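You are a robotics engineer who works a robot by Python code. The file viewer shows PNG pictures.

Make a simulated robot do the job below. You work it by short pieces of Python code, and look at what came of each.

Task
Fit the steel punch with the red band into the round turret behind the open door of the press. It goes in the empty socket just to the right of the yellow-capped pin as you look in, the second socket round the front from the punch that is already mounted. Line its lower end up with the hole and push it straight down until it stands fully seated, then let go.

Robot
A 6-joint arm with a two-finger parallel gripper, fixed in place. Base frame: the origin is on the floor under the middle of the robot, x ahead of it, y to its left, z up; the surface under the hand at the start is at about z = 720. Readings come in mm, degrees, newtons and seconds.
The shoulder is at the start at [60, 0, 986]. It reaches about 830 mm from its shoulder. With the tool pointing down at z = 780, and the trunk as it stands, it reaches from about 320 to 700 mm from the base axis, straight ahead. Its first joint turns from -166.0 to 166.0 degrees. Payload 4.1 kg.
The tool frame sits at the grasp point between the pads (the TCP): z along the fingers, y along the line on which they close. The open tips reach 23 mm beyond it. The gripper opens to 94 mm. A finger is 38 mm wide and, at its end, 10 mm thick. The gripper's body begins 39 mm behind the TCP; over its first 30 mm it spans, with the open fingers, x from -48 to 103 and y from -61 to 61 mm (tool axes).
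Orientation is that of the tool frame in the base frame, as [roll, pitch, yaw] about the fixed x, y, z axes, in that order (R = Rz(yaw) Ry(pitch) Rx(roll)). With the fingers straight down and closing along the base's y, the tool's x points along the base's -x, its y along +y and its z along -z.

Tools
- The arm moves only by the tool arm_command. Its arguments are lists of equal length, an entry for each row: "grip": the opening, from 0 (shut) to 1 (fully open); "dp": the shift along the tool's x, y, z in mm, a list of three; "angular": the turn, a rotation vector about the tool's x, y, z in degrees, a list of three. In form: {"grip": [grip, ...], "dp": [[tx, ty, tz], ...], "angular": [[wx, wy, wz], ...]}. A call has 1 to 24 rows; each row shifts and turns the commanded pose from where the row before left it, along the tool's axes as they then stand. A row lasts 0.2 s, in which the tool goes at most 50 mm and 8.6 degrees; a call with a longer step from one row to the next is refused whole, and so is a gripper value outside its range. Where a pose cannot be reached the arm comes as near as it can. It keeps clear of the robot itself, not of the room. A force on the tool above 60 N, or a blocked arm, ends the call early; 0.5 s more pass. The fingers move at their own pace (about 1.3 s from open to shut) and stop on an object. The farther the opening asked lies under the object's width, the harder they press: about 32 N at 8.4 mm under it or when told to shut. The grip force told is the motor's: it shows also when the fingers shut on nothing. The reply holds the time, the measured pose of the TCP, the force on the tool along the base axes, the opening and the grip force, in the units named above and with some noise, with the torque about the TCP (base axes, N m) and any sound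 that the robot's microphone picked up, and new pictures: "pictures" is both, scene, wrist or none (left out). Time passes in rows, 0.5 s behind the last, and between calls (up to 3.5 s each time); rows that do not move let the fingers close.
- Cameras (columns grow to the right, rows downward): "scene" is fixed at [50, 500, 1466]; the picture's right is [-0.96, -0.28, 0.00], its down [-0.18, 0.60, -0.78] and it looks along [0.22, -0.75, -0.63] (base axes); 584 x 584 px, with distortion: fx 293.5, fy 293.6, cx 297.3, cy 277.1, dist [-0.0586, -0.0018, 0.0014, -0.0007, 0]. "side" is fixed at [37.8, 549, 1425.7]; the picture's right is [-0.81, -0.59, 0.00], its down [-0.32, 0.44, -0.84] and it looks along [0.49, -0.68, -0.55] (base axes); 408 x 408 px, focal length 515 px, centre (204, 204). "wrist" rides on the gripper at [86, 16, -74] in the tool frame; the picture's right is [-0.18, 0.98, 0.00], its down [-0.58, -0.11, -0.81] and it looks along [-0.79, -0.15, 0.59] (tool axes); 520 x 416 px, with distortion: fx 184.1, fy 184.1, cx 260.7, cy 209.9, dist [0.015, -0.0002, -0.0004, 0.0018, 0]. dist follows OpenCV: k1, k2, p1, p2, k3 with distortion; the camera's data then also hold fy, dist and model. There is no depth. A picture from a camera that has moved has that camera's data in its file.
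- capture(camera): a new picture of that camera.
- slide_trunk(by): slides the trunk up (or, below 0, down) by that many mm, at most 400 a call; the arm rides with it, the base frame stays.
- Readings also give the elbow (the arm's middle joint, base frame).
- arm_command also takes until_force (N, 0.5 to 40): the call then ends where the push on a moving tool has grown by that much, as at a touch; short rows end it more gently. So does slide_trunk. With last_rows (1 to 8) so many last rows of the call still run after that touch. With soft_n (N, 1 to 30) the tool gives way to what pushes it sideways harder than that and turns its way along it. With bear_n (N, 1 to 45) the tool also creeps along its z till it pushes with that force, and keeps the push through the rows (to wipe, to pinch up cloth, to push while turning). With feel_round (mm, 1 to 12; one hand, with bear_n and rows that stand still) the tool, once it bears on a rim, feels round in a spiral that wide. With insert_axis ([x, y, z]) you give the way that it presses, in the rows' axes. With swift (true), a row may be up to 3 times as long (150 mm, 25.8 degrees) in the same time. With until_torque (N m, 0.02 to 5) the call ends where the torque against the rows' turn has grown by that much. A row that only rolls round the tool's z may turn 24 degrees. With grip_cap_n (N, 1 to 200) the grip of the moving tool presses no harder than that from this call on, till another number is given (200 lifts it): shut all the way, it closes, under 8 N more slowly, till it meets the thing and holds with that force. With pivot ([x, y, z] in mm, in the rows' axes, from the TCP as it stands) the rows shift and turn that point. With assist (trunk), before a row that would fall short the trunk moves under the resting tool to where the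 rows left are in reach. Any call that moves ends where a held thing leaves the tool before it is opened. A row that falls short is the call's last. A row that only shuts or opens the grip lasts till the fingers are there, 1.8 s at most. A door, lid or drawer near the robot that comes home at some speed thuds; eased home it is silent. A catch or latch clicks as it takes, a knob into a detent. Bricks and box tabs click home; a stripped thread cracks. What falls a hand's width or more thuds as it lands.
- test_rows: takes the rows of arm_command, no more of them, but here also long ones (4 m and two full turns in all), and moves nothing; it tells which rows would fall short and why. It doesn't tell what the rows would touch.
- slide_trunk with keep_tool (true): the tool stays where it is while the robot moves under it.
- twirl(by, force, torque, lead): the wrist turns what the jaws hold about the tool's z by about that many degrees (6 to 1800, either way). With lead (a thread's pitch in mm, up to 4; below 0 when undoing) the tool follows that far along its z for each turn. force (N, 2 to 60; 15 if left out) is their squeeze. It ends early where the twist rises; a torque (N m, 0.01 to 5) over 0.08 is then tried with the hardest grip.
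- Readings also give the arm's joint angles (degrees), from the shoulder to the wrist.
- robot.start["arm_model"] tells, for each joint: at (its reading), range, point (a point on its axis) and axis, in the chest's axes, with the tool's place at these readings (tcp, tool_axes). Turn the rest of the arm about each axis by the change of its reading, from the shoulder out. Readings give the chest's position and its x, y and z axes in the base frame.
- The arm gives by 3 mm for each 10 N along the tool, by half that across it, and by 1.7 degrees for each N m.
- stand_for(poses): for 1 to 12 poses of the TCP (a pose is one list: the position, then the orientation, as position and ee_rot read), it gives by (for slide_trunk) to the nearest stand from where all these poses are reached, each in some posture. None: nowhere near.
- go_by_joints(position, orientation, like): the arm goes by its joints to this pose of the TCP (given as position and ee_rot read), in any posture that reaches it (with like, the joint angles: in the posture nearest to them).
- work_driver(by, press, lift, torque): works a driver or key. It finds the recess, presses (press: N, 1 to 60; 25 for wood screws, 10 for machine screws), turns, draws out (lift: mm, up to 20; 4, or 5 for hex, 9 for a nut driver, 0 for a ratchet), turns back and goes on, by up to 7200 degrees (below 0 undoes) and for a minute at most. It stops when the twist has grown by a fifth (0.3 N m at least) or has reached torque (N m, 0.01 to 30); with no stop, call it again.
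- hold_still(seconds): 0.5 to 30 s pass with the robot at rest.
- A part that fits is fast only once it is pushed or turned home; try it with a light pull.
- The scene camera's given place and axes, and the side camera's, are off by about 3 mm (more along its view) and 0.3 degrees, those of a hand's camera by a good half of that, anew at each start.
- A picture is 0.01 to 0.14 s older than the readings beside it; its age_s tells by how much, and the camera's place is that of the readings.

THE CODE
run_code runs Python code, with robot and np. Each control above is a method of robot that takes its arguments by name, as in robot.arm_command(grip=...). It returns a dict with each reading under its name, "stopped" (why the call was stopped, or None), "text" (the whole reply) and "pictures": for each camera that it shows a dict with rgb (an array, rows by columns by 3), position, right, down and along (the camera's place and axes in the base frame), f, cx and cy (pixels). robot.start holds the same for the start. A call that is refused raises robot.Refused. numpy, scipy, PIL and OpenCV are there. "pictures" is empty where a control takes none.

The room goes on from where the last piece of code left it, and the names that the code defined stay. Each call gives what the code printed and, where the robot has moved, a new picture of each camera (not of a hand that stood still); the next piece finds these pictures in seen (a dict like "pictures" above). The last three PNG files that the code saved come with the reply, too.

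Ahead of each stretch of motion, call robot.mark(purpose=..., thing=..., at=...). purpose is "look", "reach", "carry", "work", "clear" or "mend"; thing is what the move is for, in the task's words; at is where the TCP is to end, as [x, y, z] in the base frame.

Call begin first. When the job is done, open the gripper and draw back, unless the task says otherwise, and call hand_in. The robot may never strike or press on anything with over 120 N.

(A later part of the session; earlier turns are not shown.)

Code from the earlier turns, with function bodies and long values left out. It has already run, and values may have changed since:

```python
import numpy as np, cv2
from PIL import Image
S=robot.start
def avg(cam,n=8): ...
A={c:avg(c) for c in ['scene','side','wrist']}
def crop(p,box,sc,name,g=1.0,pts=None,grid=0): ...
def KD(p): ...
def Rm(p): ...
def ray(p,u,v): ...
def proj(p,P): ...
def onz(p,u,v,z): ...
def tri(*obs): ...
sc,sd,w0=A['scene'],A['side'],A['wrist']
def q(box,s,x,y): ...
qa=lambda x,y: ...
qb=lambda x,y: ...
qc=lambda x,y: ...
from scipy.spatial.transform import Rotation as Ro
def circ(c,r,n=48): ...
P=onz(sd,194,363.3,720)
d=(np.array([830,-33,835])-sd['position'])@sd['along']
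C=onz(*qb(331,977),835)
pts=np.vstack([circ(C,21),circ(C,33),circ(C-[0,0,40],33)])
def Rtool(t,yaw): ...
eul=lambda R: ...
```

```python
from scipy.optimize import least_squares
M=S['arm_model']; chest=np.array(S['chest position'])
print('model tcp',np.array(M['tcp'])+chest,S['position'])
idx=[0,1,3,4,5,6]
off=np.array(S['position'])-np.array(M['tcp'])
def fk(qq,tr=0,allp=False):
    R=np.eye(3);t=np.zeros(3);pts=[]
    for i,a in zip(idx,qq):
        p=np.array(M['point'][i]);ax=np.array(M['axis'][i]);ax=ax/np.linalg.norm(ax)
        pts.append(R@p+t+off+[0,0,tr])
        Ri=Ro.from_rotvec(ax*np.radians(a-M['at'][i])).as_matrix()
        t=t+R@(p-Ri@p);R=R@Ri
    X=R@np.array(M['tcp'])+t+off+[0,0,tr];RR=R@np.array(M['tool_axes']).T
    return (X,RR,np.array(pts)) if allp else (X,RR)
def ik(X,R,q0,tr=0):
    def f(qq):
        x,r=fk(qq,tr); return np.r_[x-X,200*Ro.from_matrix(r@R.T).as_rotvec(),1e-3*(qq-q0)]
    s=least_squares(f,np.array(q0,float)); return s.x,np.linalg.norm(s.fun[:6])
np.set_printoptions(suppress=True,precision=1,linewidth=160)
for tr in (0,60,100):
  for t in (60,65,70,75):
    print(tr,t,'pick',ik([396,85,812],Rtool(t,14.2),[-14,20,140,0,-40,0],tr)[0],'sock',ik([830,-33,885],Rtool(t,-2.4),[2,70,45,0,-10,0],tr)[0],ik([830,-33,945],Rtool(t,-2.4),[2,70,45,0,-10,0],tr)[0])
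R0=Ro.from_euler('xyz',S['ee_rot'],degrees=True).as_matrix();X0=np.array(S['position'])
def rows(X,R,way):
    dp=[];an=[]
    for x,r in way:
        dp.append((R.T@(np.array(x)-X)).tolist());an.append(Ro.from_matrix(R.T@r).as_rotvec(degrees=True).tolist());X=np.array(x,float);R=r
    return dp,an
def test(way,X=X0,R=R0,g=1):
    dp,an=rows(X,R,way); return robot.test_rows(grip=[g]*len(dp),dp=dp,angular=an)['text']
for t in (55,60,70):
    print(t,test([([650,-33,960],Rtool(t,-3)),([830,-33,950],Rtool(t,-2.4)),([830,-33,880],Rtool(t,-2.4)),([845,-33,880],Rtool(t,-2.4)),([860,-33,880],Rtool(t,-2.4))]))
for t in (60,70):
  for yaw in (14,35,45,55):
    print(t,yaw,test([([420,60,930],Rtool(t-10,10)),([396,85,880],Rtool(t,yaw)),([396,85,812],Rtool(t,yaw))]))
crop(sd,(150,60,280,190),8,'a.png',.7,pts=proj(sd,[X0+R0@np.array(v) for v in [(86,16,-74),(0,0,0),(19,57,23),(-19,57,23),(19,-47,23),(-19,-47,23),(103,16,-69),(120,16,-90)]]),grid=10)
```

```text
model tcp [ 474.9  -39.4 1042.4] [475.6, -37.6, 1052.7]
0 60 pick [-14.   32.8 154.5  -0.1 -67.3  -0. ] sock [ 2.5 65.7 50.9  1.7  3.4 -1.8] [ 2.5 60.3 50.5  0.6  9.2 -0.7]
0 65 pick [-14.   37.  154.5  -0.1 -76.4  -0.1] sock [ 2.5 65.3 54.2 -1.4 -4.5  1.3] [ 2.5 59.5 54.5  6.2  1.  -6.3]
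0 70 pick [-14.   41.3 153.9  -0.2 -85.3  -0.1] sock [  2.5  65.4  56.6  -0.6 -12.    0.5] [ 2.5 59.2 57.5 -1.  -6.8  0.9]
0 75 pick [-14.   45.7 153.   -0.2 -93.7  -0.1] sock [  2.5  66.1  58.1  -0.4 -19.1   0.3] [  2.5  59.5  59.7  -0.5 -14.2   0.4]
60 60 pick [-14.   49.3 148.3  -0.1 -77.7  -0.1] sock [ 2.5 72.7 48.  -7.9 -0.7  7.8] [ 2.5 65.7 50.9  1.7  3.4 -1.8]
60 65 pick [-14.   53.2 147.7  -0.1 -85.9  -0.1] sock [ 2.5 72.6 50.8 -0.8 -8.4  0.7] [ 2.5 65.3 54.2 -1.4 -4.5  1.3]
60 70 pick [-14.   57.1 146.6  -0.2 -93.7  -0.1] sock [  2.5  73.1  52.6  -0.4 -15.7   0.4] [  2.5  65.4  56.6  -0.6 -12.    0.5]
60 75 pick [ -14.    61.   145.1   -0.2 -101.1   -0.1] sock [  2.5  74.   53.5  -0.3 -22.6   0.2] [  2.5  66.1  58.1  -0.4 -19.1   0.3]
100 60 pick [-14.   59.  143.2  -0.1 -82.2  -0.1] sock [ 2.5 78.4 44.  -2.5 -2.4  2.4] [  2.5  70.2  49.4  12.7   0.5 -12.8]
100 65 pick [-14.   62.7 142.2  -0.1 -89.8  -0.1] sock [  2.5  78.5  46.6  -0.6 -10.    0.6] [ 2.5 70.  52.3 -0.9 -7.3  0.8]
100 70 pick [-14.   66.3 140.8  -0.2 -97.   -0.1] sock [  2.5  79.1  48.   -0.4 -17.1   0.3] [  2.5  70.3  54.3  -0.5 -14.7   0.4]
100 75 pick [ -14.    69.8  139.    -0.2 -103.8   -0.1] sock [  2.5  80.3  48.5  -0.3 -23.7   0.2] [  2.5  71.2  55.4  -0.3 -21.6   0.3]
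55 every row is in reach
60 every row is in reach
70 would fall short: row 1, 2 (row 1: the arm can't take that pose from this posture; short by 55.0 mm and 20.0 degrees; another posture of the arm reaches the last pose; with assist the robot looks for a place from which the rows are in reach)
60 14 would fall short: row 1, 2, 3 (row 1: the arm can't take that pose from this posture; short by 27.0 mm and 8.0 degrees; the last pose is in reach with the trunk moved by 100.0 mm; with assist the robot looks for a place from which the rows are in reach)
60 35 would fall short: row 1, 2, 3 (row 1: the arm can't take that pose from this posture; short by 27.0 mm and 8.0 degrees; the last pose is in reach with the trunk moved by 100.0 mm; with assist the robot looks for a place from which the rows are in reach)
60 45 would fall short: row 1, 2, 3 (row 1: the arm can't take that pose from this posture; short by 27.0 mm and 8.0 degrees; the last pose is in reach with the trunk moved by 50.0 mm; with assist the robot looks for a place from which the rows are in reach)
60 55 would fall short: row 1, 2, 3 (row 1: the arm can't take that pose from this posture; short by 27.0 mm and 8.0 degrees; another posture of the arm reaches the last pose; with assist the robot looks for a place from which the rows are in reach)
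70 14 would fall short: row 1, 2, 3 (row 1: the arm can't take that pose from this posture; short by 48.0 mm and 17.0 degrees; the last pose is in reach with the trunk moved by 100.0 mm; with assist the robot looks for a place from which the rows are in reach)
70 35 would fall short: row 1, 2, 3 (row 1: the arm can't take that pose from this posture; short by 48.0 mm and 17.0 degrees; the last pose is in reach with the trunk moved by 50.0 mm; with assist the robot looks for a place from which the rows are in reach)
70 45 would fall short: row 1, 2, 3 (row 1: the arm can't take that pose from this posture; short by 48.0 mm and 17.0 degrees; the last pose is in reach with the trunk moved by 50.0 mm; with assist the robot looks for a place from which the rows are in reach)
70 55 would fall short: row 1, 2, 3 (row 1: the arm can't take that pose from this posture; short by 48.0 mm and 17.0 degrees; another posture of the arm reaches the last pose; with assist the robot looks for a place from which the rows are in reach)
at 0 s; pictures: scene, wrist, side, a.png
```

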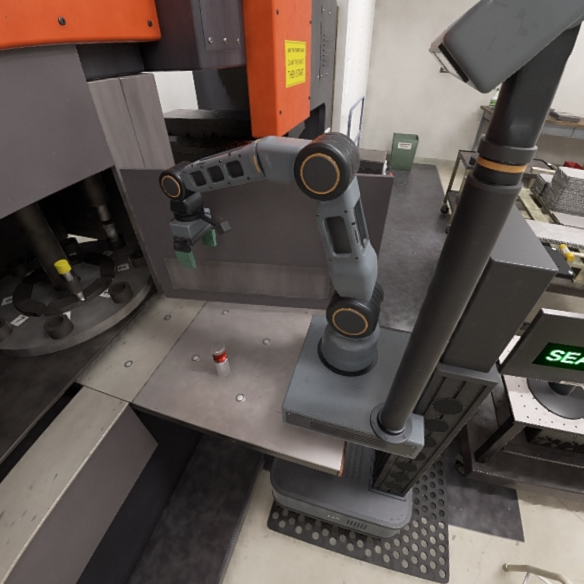

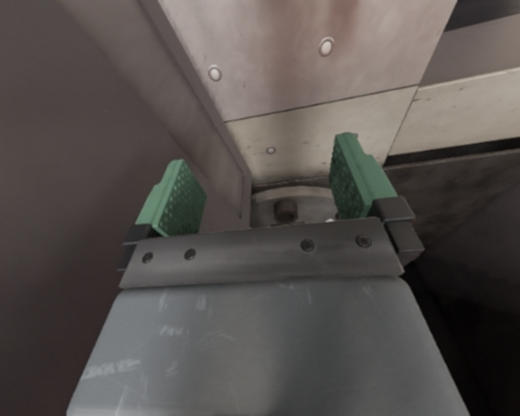

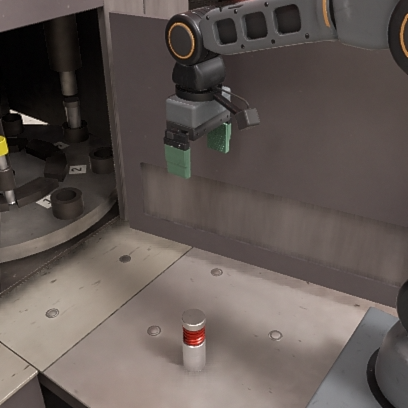

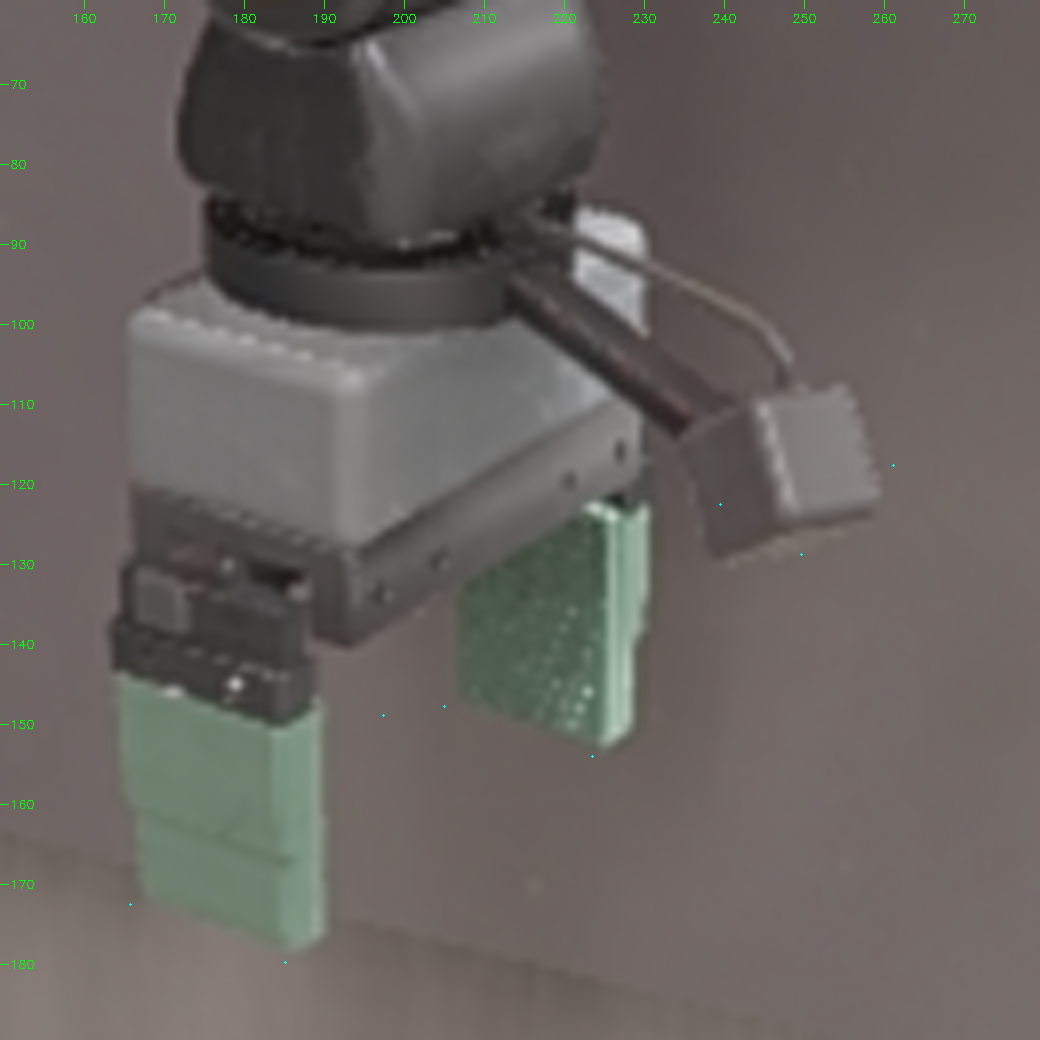

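```python
SH=np.array(M['point'][0])+off
az=lambda X:np.degrees(np.arctan2(X[1]-SH[1],X[0]-SH[0]))
T=66
print('platform',onz(sc,283,408,826),onz(sc,313,314,826))
G=np.array([396,85,812.]);PG=np.array([400,86,872.])
for X in (PG,G,[830,-33,945],[830,-33,880]): print(ik(X,Rtool(T,az(X)),[-az(X),60,130 if X[0]<500 else 50,0,-40,0],130))
robot.mark(purpose='reach',thing='steel punch with the red band',at=G.tolist())
r=robot.slide_trunk(by=130,keep_tool=True);print(r['text'])
def pose(r): return np.array(r['position'],float),Ro.from_euler('xyz',r['ee_rot'],degrees=True).as_matrix()
X1,R1=pose(r)
def ease(n,a=0.25):
    u=(np.arange(n)+.5)/n; v=np.minimum(1,np.minimum(u,1-u)/a); return np.cumsum(v)/v.sum()
roll0=Ro.from_matrix(Rtool(0,az(X1)).T@R1).as_rotvec()
way=[]
for s in ease(14):
    X=X1+(PG-X1)*s; way.append((X,Rtool(T*s,az(X))@Ro.from_rotvec(roll0*(1-s)*[0,0,1]).as_matrix()))
qq=np.array(r['joint angles'])[idx]
for X,R in way:
    qq,e=ik(X,R,qq,130);print(X,qq,round(e,2))
print(test(way,X1,R1))
```

```text
platform [172.7 196.1 826. ] [ 179.1 -108.   826. ]
(array([-14.1,  56.2, 145.6,  -0. , -87.7,  -0. ]), np.float64(2.284493227120374e-05))
(array([-14.1,  69.8, 137.3,  -0. , -93.1,  -0. ]), np.float64(2.5763483337829016e-05))
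(array([  2.5,  74. ,  50.4,   0. , -10.4,  -0. ]), np.float64(1.6801178496035437e-05))
(array([  2.5,  84.6,  41.3,   0. , -11.8,  -0. ]), np.float64(2.752400594406716e-05))
time: 2.6
position: [474.4, -37.4, 1053.1]
ee_rot: [180.0, 0.0, 180.0]
wrist_force: [-0.6, -0.3, 0.5]
moment: [0.05, -0.01, 0.02]
gripper_width: 93.8
finger_force: 0.1
joint angles: [5.2, 18.1, 0.0, 110.8, 0.0, 51.2, -5.2]
elbow: [191.5, -11.6, 1402.5]
trunk travel left (down, up): [-546.0, 44.0]
chest position: [0.3, 2.1, 1125.8]
chest axes: [[1.0, 0.0, -0.0001], [0.0, 1.0, -0.0004], [0.0001, 0.0004, 1.0]]
[ 473.4  -35.7 1050.7] [  5.   17.5 111.9  -0.   49.7  -5.1] 0.0
[ 470.4  -30.7 1043.3] [  4.4  16.5 114.9  -0.   45.   -4.9] 0.0
[ 465.4  -22.4 1031.1] [  3.2  15.1 119.7  -0.   37.1  -4.6] 0.0
[ 458.3  -10.7 1013.9] [  1.6  14.  126.1  -0.1  25.6  -4.1] 0.0
[451.3   1.  996.8] [ -0.1  13.8 132.1  -0.1  13.6  -3.5] 0.0
[444.2  12.6 979.7] [ -1.8  14.9 137.3  -1.2   1.   -1.9] 0.0
[437.2  24.3 962.5] [ -3.6  17.5 141.9   0.1 -12.3  -2.7] 0.0
[430.2  36.  945.4] [ -5.5  21.8 145.4   0.  -26.5  -2.2] 0.0
[423.1  47.6 928.3] [ -7.4  27.9 147.8   0.  -41.2  -1.7] 0.0
[416.1  59.3 911.2] [ -9.4  35.6 148.8   0.  -56.1  -1.2] 0.0
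[409.  71. 894.] [-11.4  44.3 148.3  -0.  -70.7  -0.7] 0.0
[404.   79.3 881.8] [-12.9  50.9 147.1  -0.  -80.4  -0.3] 0.0
[401.   84.3 874.4] [-13.8  54.9 146.   -0.  -86.   -0.1] 0.0
[400.  86. 872.] [-14.1  56.2 145.6  -0.  -87.7  -0. ] 0.0
would fall short: row 9, 10, 11, 12, 13 (row 9: joint 3 at its end (1 is at the shoulder); short by 11.0 mm and 3.0 degrees; another posture of the arm reaches the last pose; with assist the robot looks for a place from which the rows are in reach)
at 3 s; pictures: scene, wrist, side
```

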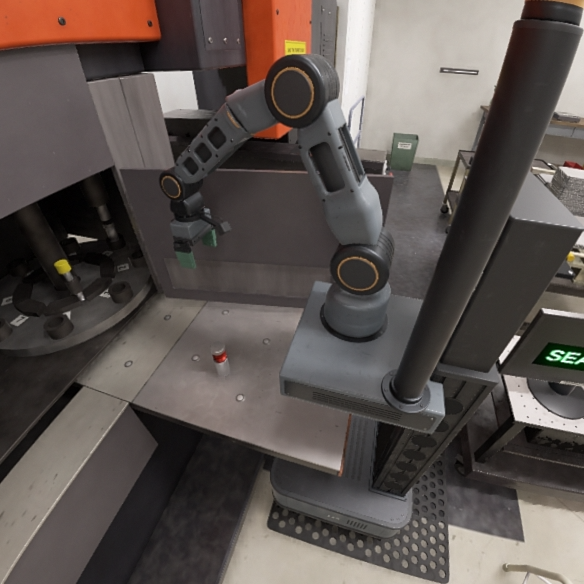

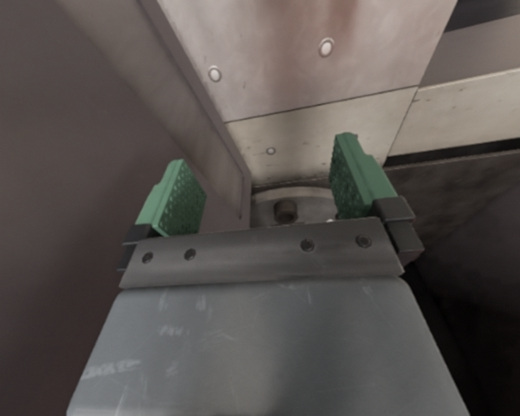

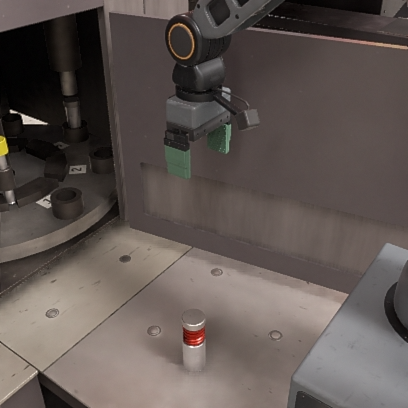

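```python
PG=np.array([405,87.3,868.])
way=[]
for s in ease(14):
    X=X1+(PG-X1)*s+np.array([18,3,0])*np.sin(np.pi*s**1.5); way.append((X,Rtool(T*s,az(X))@Ro.from_rotvec(roll0*(1-s)*[0,0,1]).as_matrix()))
qq=np.array(r['joint angles'])[idx]
for X,R in way:
    qq,e=ik(X,R,qq,130);print(X,qq,'cam',X+R@[112,16,-78])
tt=test(way+[(G,Rtool(T,az(G)))],X1,R1);print(tt)
CX,CR=X1.copy(),R1.copy()
def go(way,g,**k):
    global CX,CR,r
    dp,an=rows(CX,CR,way)
    r=robot.arm_command(grip=list(g) if hasattr(g,'__len__') else [g]*len(dp),dp=dp,angular=an,**k)
    CX,CR=np.array(way[-1][0],float),way[-1][1]
    if r['stopped']: CX,CR=pose(r)
    print(r['text']); print('aim',way[-1][0],eul(way[-1][1])); return r
if tt.startswith('every'): go(way,1)
```

```text
[ 473.6  -35.7 1050.6] [  5.   17.5 111.9  -0.   49.7  -5.1] cam [ 360.3  -19.9 1126.8]
[ 471.4  -30.5 1043.1] [  4.3  16.7 114.7  -0.   45.1  -4.9] cam [ 354.6  -15.4 1113.9]
[ 468.4  -21.8 1030.6] [  3.1  15.6 119.1  -0.   37.2  -4.6] cam [ 346.2   -8.2 1092.1]
[ 465.    -9.5 1013.1] [  1.4  15.  124.8  -0.1  25.9  -4.1] cam [ 336.6    1.6 1060.9]
[462.2   2.9 995.6] [ -0.3  15.5 129.9  -0.1  14.2  -3.5] cam [ 329.1   11.1 1029.1]
[459.3  15.3 978.1] [ -2.1  17.  134.3  -0.7   1.9  -2.5] cam [323.3  20.2 997. ]
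[455.8  27.6 960.5] [ -3.9  19.9 138.2   0.1 -11.   -2.7] cam [318.5  29.1 964.6]
[451.   39.7 943. ] [ -5.7  24.  141.3   0.  -24.6  -2.2] cam [314.   37.9 932.3]
[444.1  51.5 925.5] [ -7.5  29.6 143.7   0.  -38.8  -1.7] cam [309.2  46.5 900.1]
[434.8  62.8 908. ] [ -9.4  36.6 145.3   0.  -53.6  -1.2] cam [303.5  54.9 868.2]
[422.9  73.7 890.5] [-11.4  44.9 145.7  -0.  -68.6  -0.7] cam [296.9  63.3 836.8]
[413.2  81.3 878. ] [-12.9  51.4 145.2  -0.  -79.   -0.3] cam [291.8  69.4 814.8]
[407.1  85.8 870.5] [-13.8  55.4 144.6  -0.  -85.1  -0.1] cam [288.8  73.1 801.7]
[405.   87.3 868. ] [-14.1  56.8 144.3  -0.  -87.1  -0. ] cam [287.8  74.3 797.4]
every row is in reach
time: 6.5
position: [406.5, 86.8, 869.2]
ee_rot: [-179.3, 65.8, -165.2]
wrist_force: [0.6, 0.9, -0.3]
moment: [0.0, 0.01, 0.01]
gripper_width: 93.8
finger_force: 0.1
joint angles: [-13.8, 56.8, 0.0, 144.0, -0.2, -86.7, -0.3]
elbow: [331.0, 65.6, 1257.6]
joints allow a turn about the tool's z of: [170.0, -170.0]
trunk travel left (down, up): [-546.0, 44.0]
chest position: [0.2, 2.4, 1125.7]
chest axes: [[1.0, 0.0, 0.0], [0.0, 1.0, -0.0007], [0.0, 0.0007, 1.0]]
aim [405.   87.3 868. ] [-180.    66.  -165.9]
at 6 s; pictures: scene, wrist, side
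```

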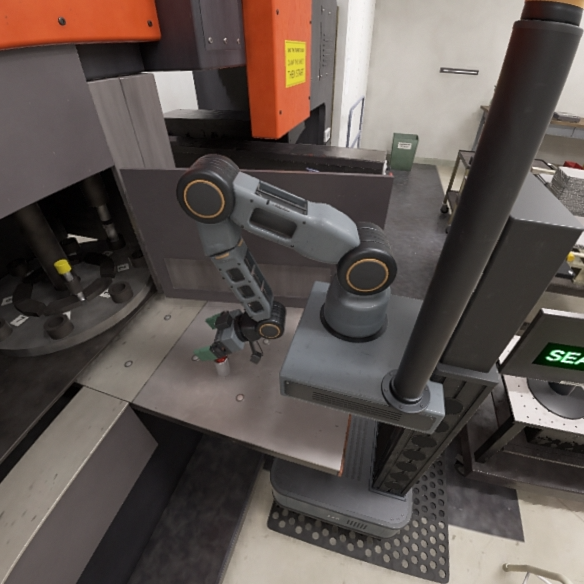

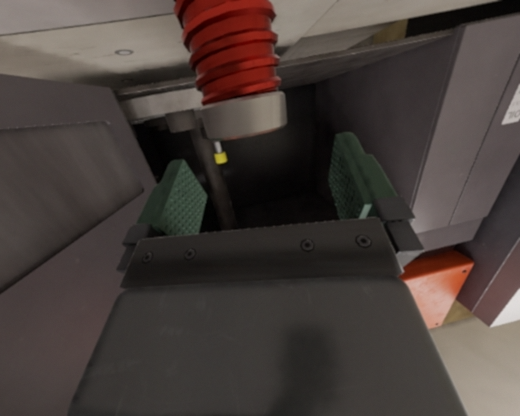

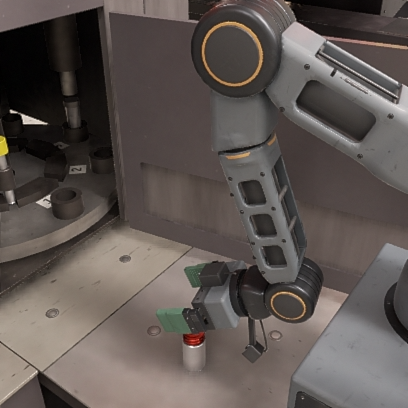

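```python
w1=avg('wrist');sd1=avg('side',4)
print(w1['position'],w1['along']*100)
pts=np.vstack([circ([396,85,z],19) for z in (830,817)])
crop(w1,(160,0,310,170),7,'a.png',.7,pts=proj(w1,pts),grid=10)
C=np.array([830,-33,834.])
crop(w1,(150,90,210,150),16,'b.png',.5,pts=proj(w1,np.vstack([circ(C,33),circ(C-[0,0,40],33)])),grid=10)
```

```text
[302.7  76.5 819.1] [87.4  7.  48.2]
at 6 s; pictures: a.png, b.png
```

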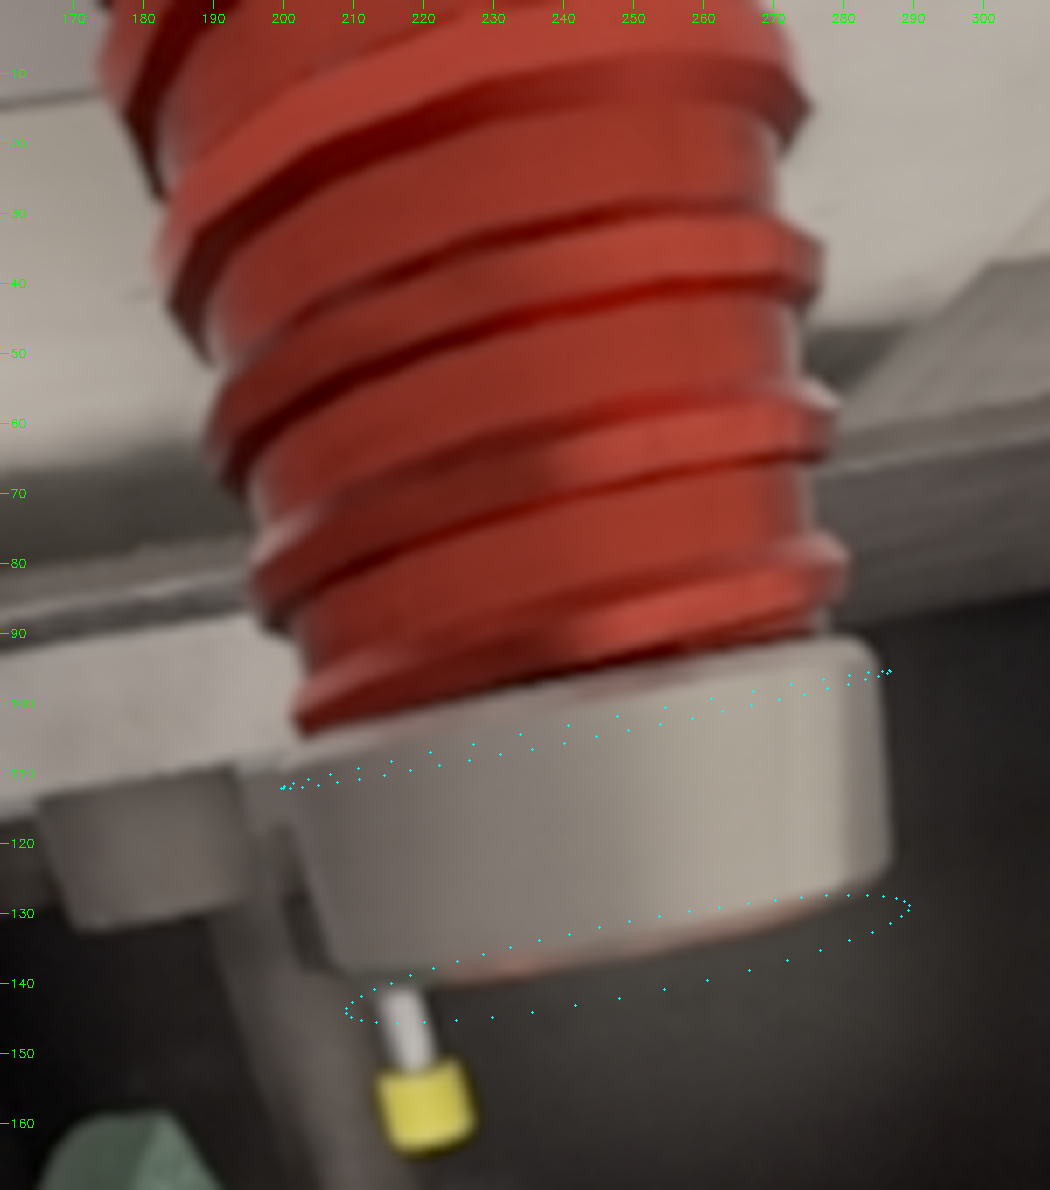

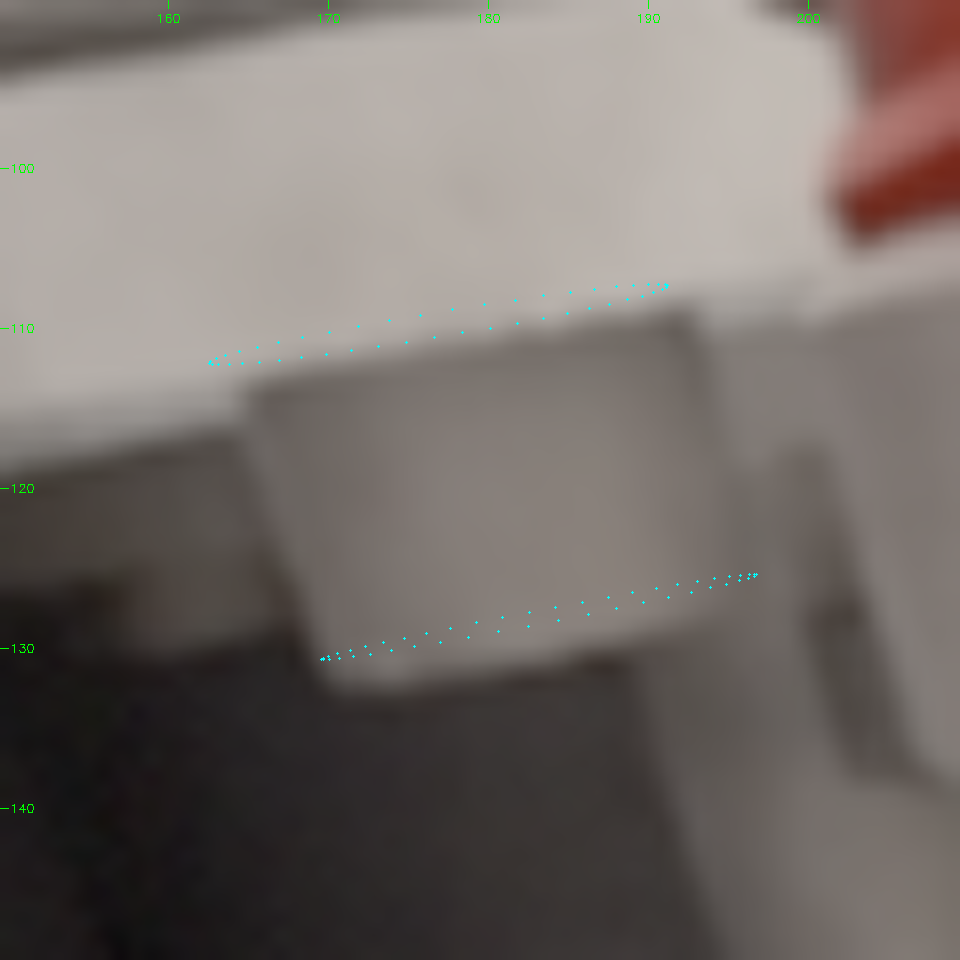

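```python
c=robot.capture(camera='wrist');print({k:v for k,v in c.items() if k!='pictures'})
Xm,Rmm=pose(r);print('cam in tool',Rmm.T@(w1['position']-Xm),R0.T@(w0['position']-X0))
CX=CX+[1.0,-0.3,0.6]
G=np.array([396,84.4,813.]);RG=Rtool(T,az(G))
Xs=CX.copy()
way=[(Xs+(G-Xs)*np.array([min(1,1.4*s),min(1,1.4*s),s]),RG) for s in ease(7)]
robot.mark(purpose='reach',thing='steel punch with the red band',at=G.tolist())
go(way,np.linspace(1,0.7,7),pictures='wrist')
w2=r['pictures']['wrist']
if not r['stopped'] and np.linalg.norm(r['wrist_force'])<4:
    go([(G,RG)]*2,0,pictures='wrist'); w3=r['pictures']['wrist']
    crop(w3,(140,0,400,260),4,'b.png',.7,grid=20)
crop(w2,(140,0,400,260),4,'a.png',.7,pts=proj(w2,np.vstack([circ([396,84.4,z],19) for z in (828,815,779,745)])),grid=20)
```

```text
{'stopped': None, 'text': 'taken', 'taken': ''}
cam in tool [ 87.9  15.7 -73.6] [ 87.6  16.  -75.2]
time: 8.1
position: [393.1, 84.0, 810.9]
ee_rot: [-179.9, 66.2, -165.8]
wrist_force: [0.5, 0.3, 0.0]
moment: [0.03, -0.01, 0.0]
gripper_width: 65.3
finger_force: 0.0
joint angles: [-14.0, 70.4, 0.0, 137.1, -0.1, -93.7, 0.0]
elbow: [357.1, 72.6, 1186.7]
joints allow a turn about the tool's z of: [170.0, -170.0]
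trunk travel left (down, up): [-546.0, 44.0]
chest position: [0.3, 2.5, 1125.7]
chest axes: [[1.0, 0.0, -0.0001], [0.0, 1.0, -0.0008], [0.0001, 0.0008, 1.0]]
aim [396.   84.4 813. ] [-180.   66. -166.]
time: 9.5
position: [392.8, 83.7, 810.8]
ee_rot: [-179.6, 66.1, -165.5]
wrist_force: [0.0, 1.3, -1.1]
mean force: [-0.29, 0.79, -0.05]
moment: [0.03, -0.01, 0.0]
gripper_width: 37.1
finger_force: 31.7
joint angles: [-14.0, 70.4, 0.0, 137.2, -0.1, -93.7, -0.1]
elbow: [357.1, 72.6, 1186.7]
joints allow a turn about the tool's z of: [170.0, -170.0]
trunk travel left (down, up): [-546.0, 44.0]
chest position: [0.2, 2.6, 1125.7]
chest axes: [[1.0, 0.0001, 0.0], [-0.0001, 1.0, -0.0009], [0.0, 0.0009, 1.0]]
aim [396.   84.4 813. ] [-180.   66. -166.]
at 10 s; pictures: scene, wrist, side, b.png, a.png
```

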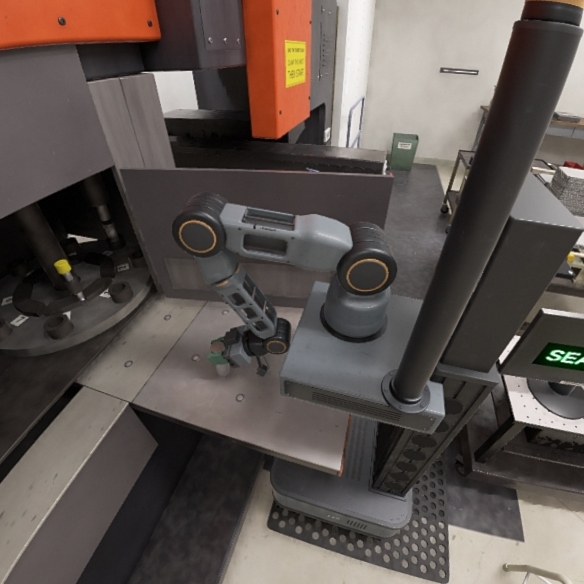

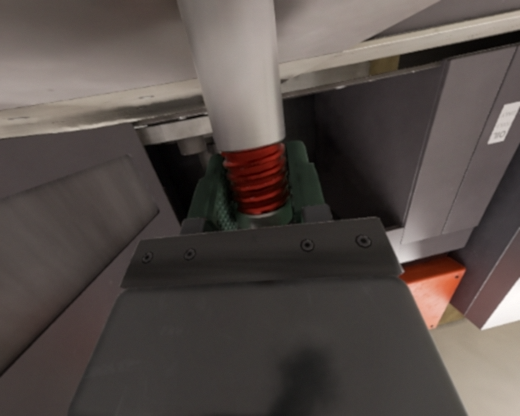

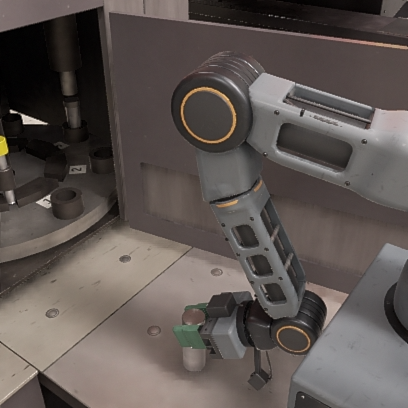

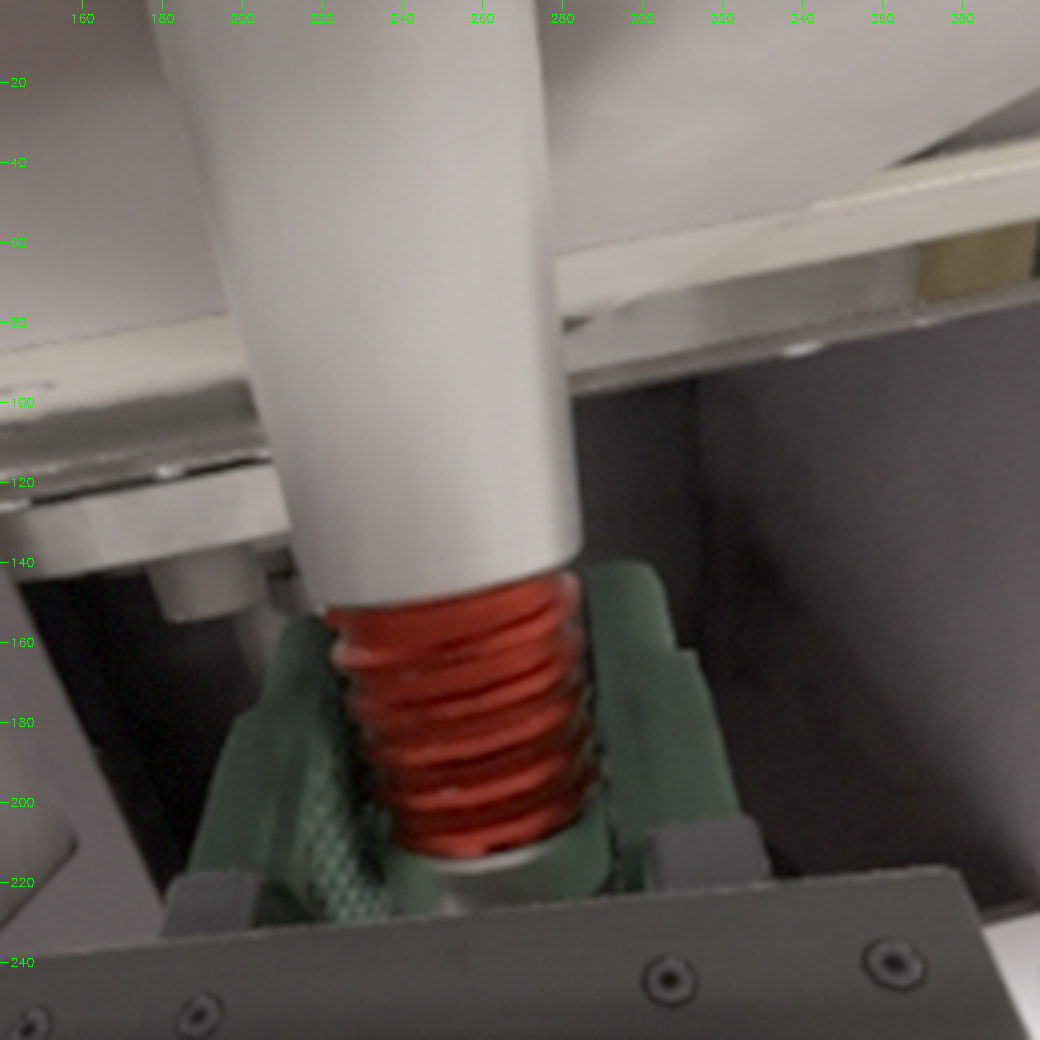

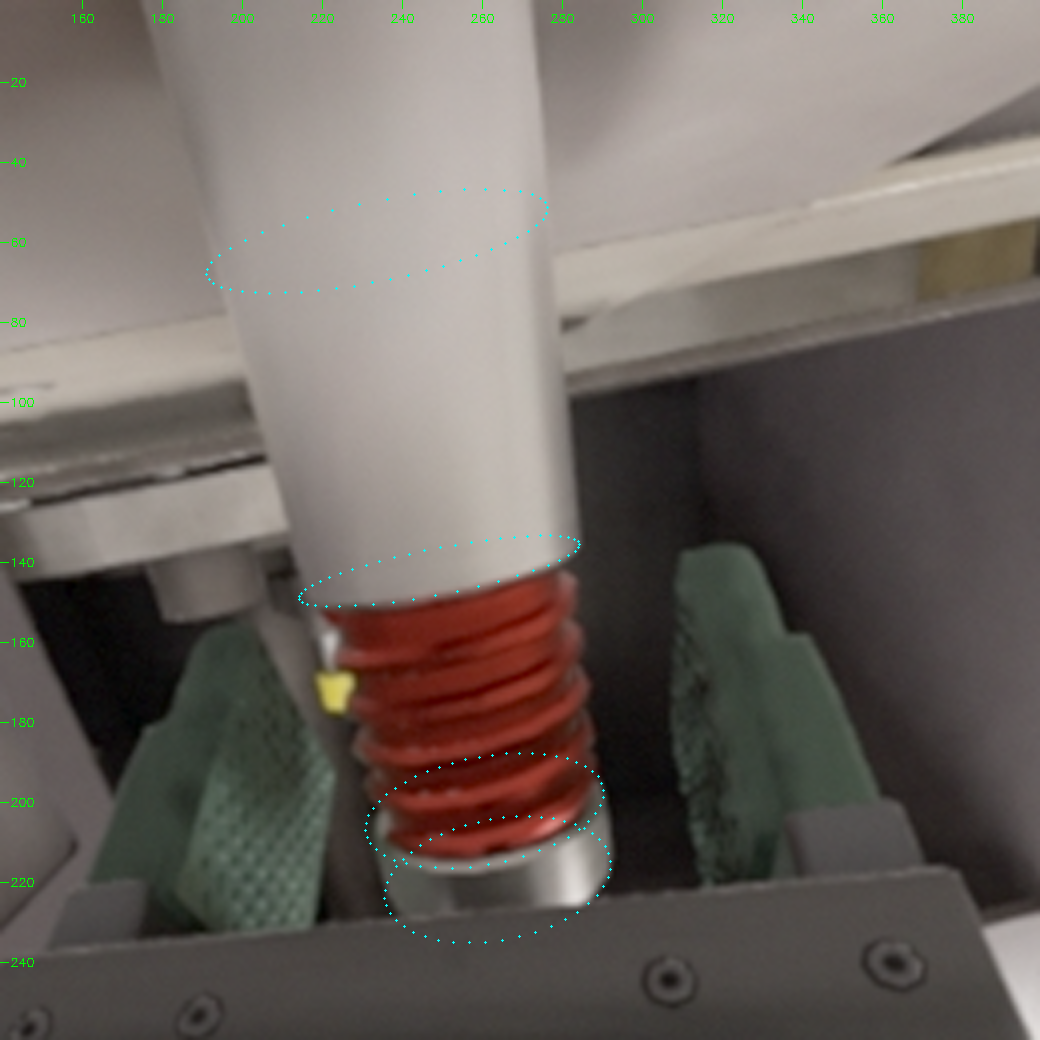

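```python
w3=avg('wrist');sd3=avg('side',6);sc3=avg('scene',6);rG=r
XG,RGm=pose(r)
CX=XG+[1,0,0.7]
def bez(Ps,n,a=0.25):
    Ps=np.array(Ps,float);u=np.linspace(0,1,400)[:,None]
    B=(1-u)**3*Ps[0]+3*u*(1-u)**2*Ps[1]+3*u*u*(1-u)*Ps[2]+u**3*Ps[3]
    L=np.r_[0,np.cumsum(np.linalg.norm(np.diff(B,axis=0),axis=1))]
    return [np.array([np.interp(s*L[-1],L,B[:,k]) for k in range(3)]) for s in ease(n,a)]
W=np.array([660,64,932.])
way=[(X,Rtool(T,az(X))) for X in bez([CX,CX+[2,0,70],[530,88,922],W],15,.3)]
qq=np.array(r['joint angles'])[idx]
for X,R in way:
    qq,e=ik(X,R,qq,130);print(X,qq)
tt=test(way,CX,CR,0);print(tt)
robot.mark(purpose='carry',thing='steel punch with the red band',at=[827,-32,940])
if tt.startswith('every'):
    go(way,0)
    w4=avg('wrist',10);sd4=avg('side');sc4=avg('scene');r4=r
    crop(w4,(80,0,340,240),4,'a.png',.6,grid=20)
    crop(sd4,(0,100,160,280),6,'b.png',.6,grid=20)
```

```text
[394.   83.7 814.8] [-14.   69.4 138.   -0.  -93.4  -0. ]
[395.7  83.7 824.5] [-13.9  67.2 139.3  -0.  -92.6  -0. ]
[402.2  83.9 839.5] [-13.7  63.5 140.8  -0.  -90.3  -0. ]
[416.7  84.  857.3] [-13.1  58.6 141.4  -0.  -86.   -0. ]
[440.2  83.9 875.1] [-12.3  53.6 140.3  -0.  -79.9  -0. ]
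[466.4  83.3 888.9] [-11.5  50.  137.8  -0.  -73.8  -0. ]
[493.8  82.2 899.9] [-10.7  47.7 134.4  -0.  -68.1  -0. ]
[522.   80.6 908.7] [ -9.8  46.5 130.2  -0.  -62.8  -0. ]
[550.5  78.4 915.9] [ -9.   46.3 125.6  -0.  -57.8  -0. ]
[579.4  75.6 921.8] [ -8.2  46.7 120.4   0.  -53.1  -0. ]
[608.4  72.1 926.4] [ -7.4  47.9 114.8   0.  -48.6  -0. ]
[631.   68.9 929.3] [ -6.8  49.1 110.2   0.  -45.3  -0. ]
[647.1  66.3 930.9] [ -6.4  50.2 106.7   0.  -42.9  -0. ]
[656.8  64.6 931.7] [ -6.1  50.9 104.6   0.  -41.5  -0. ]
[660.  64. 932.] [ -6.   51.2 103.8   0.  -41.   -0. ]
every row is in reach
time: 13.7
position: [660.5, 65.3, 934.2]
ee_rot: [179.8, 65.8, -173.8]
wrist_force: [0.7, -0.2, -7.3]
moment: [0.01, 0.03, 0.03]
gripper_width: 37.1
finger_force: 32.4
joint angles: [-6.1, 51.0, 0.0, 103.8, -0.3, -40.7, 0.2]
elbow: [323.9, 29.7, 1283.3]
joints allow a turn about the tool's z of: [170.0, -170.0]
trunk travel left (down, up): [-546.0, 44.0]
chest position: [0.9, -0.3, 1127.0]
chest axes: [[1.0, 0.0, -0.0009], [0.0, 1.0, -0.0008], [0.0009, 0.0008, 1.0]]
aim [660.  64. 932.] [ 180.   66. -174.]
at 14 s; pictures: scene, wrist, side, a.png, b.png
```

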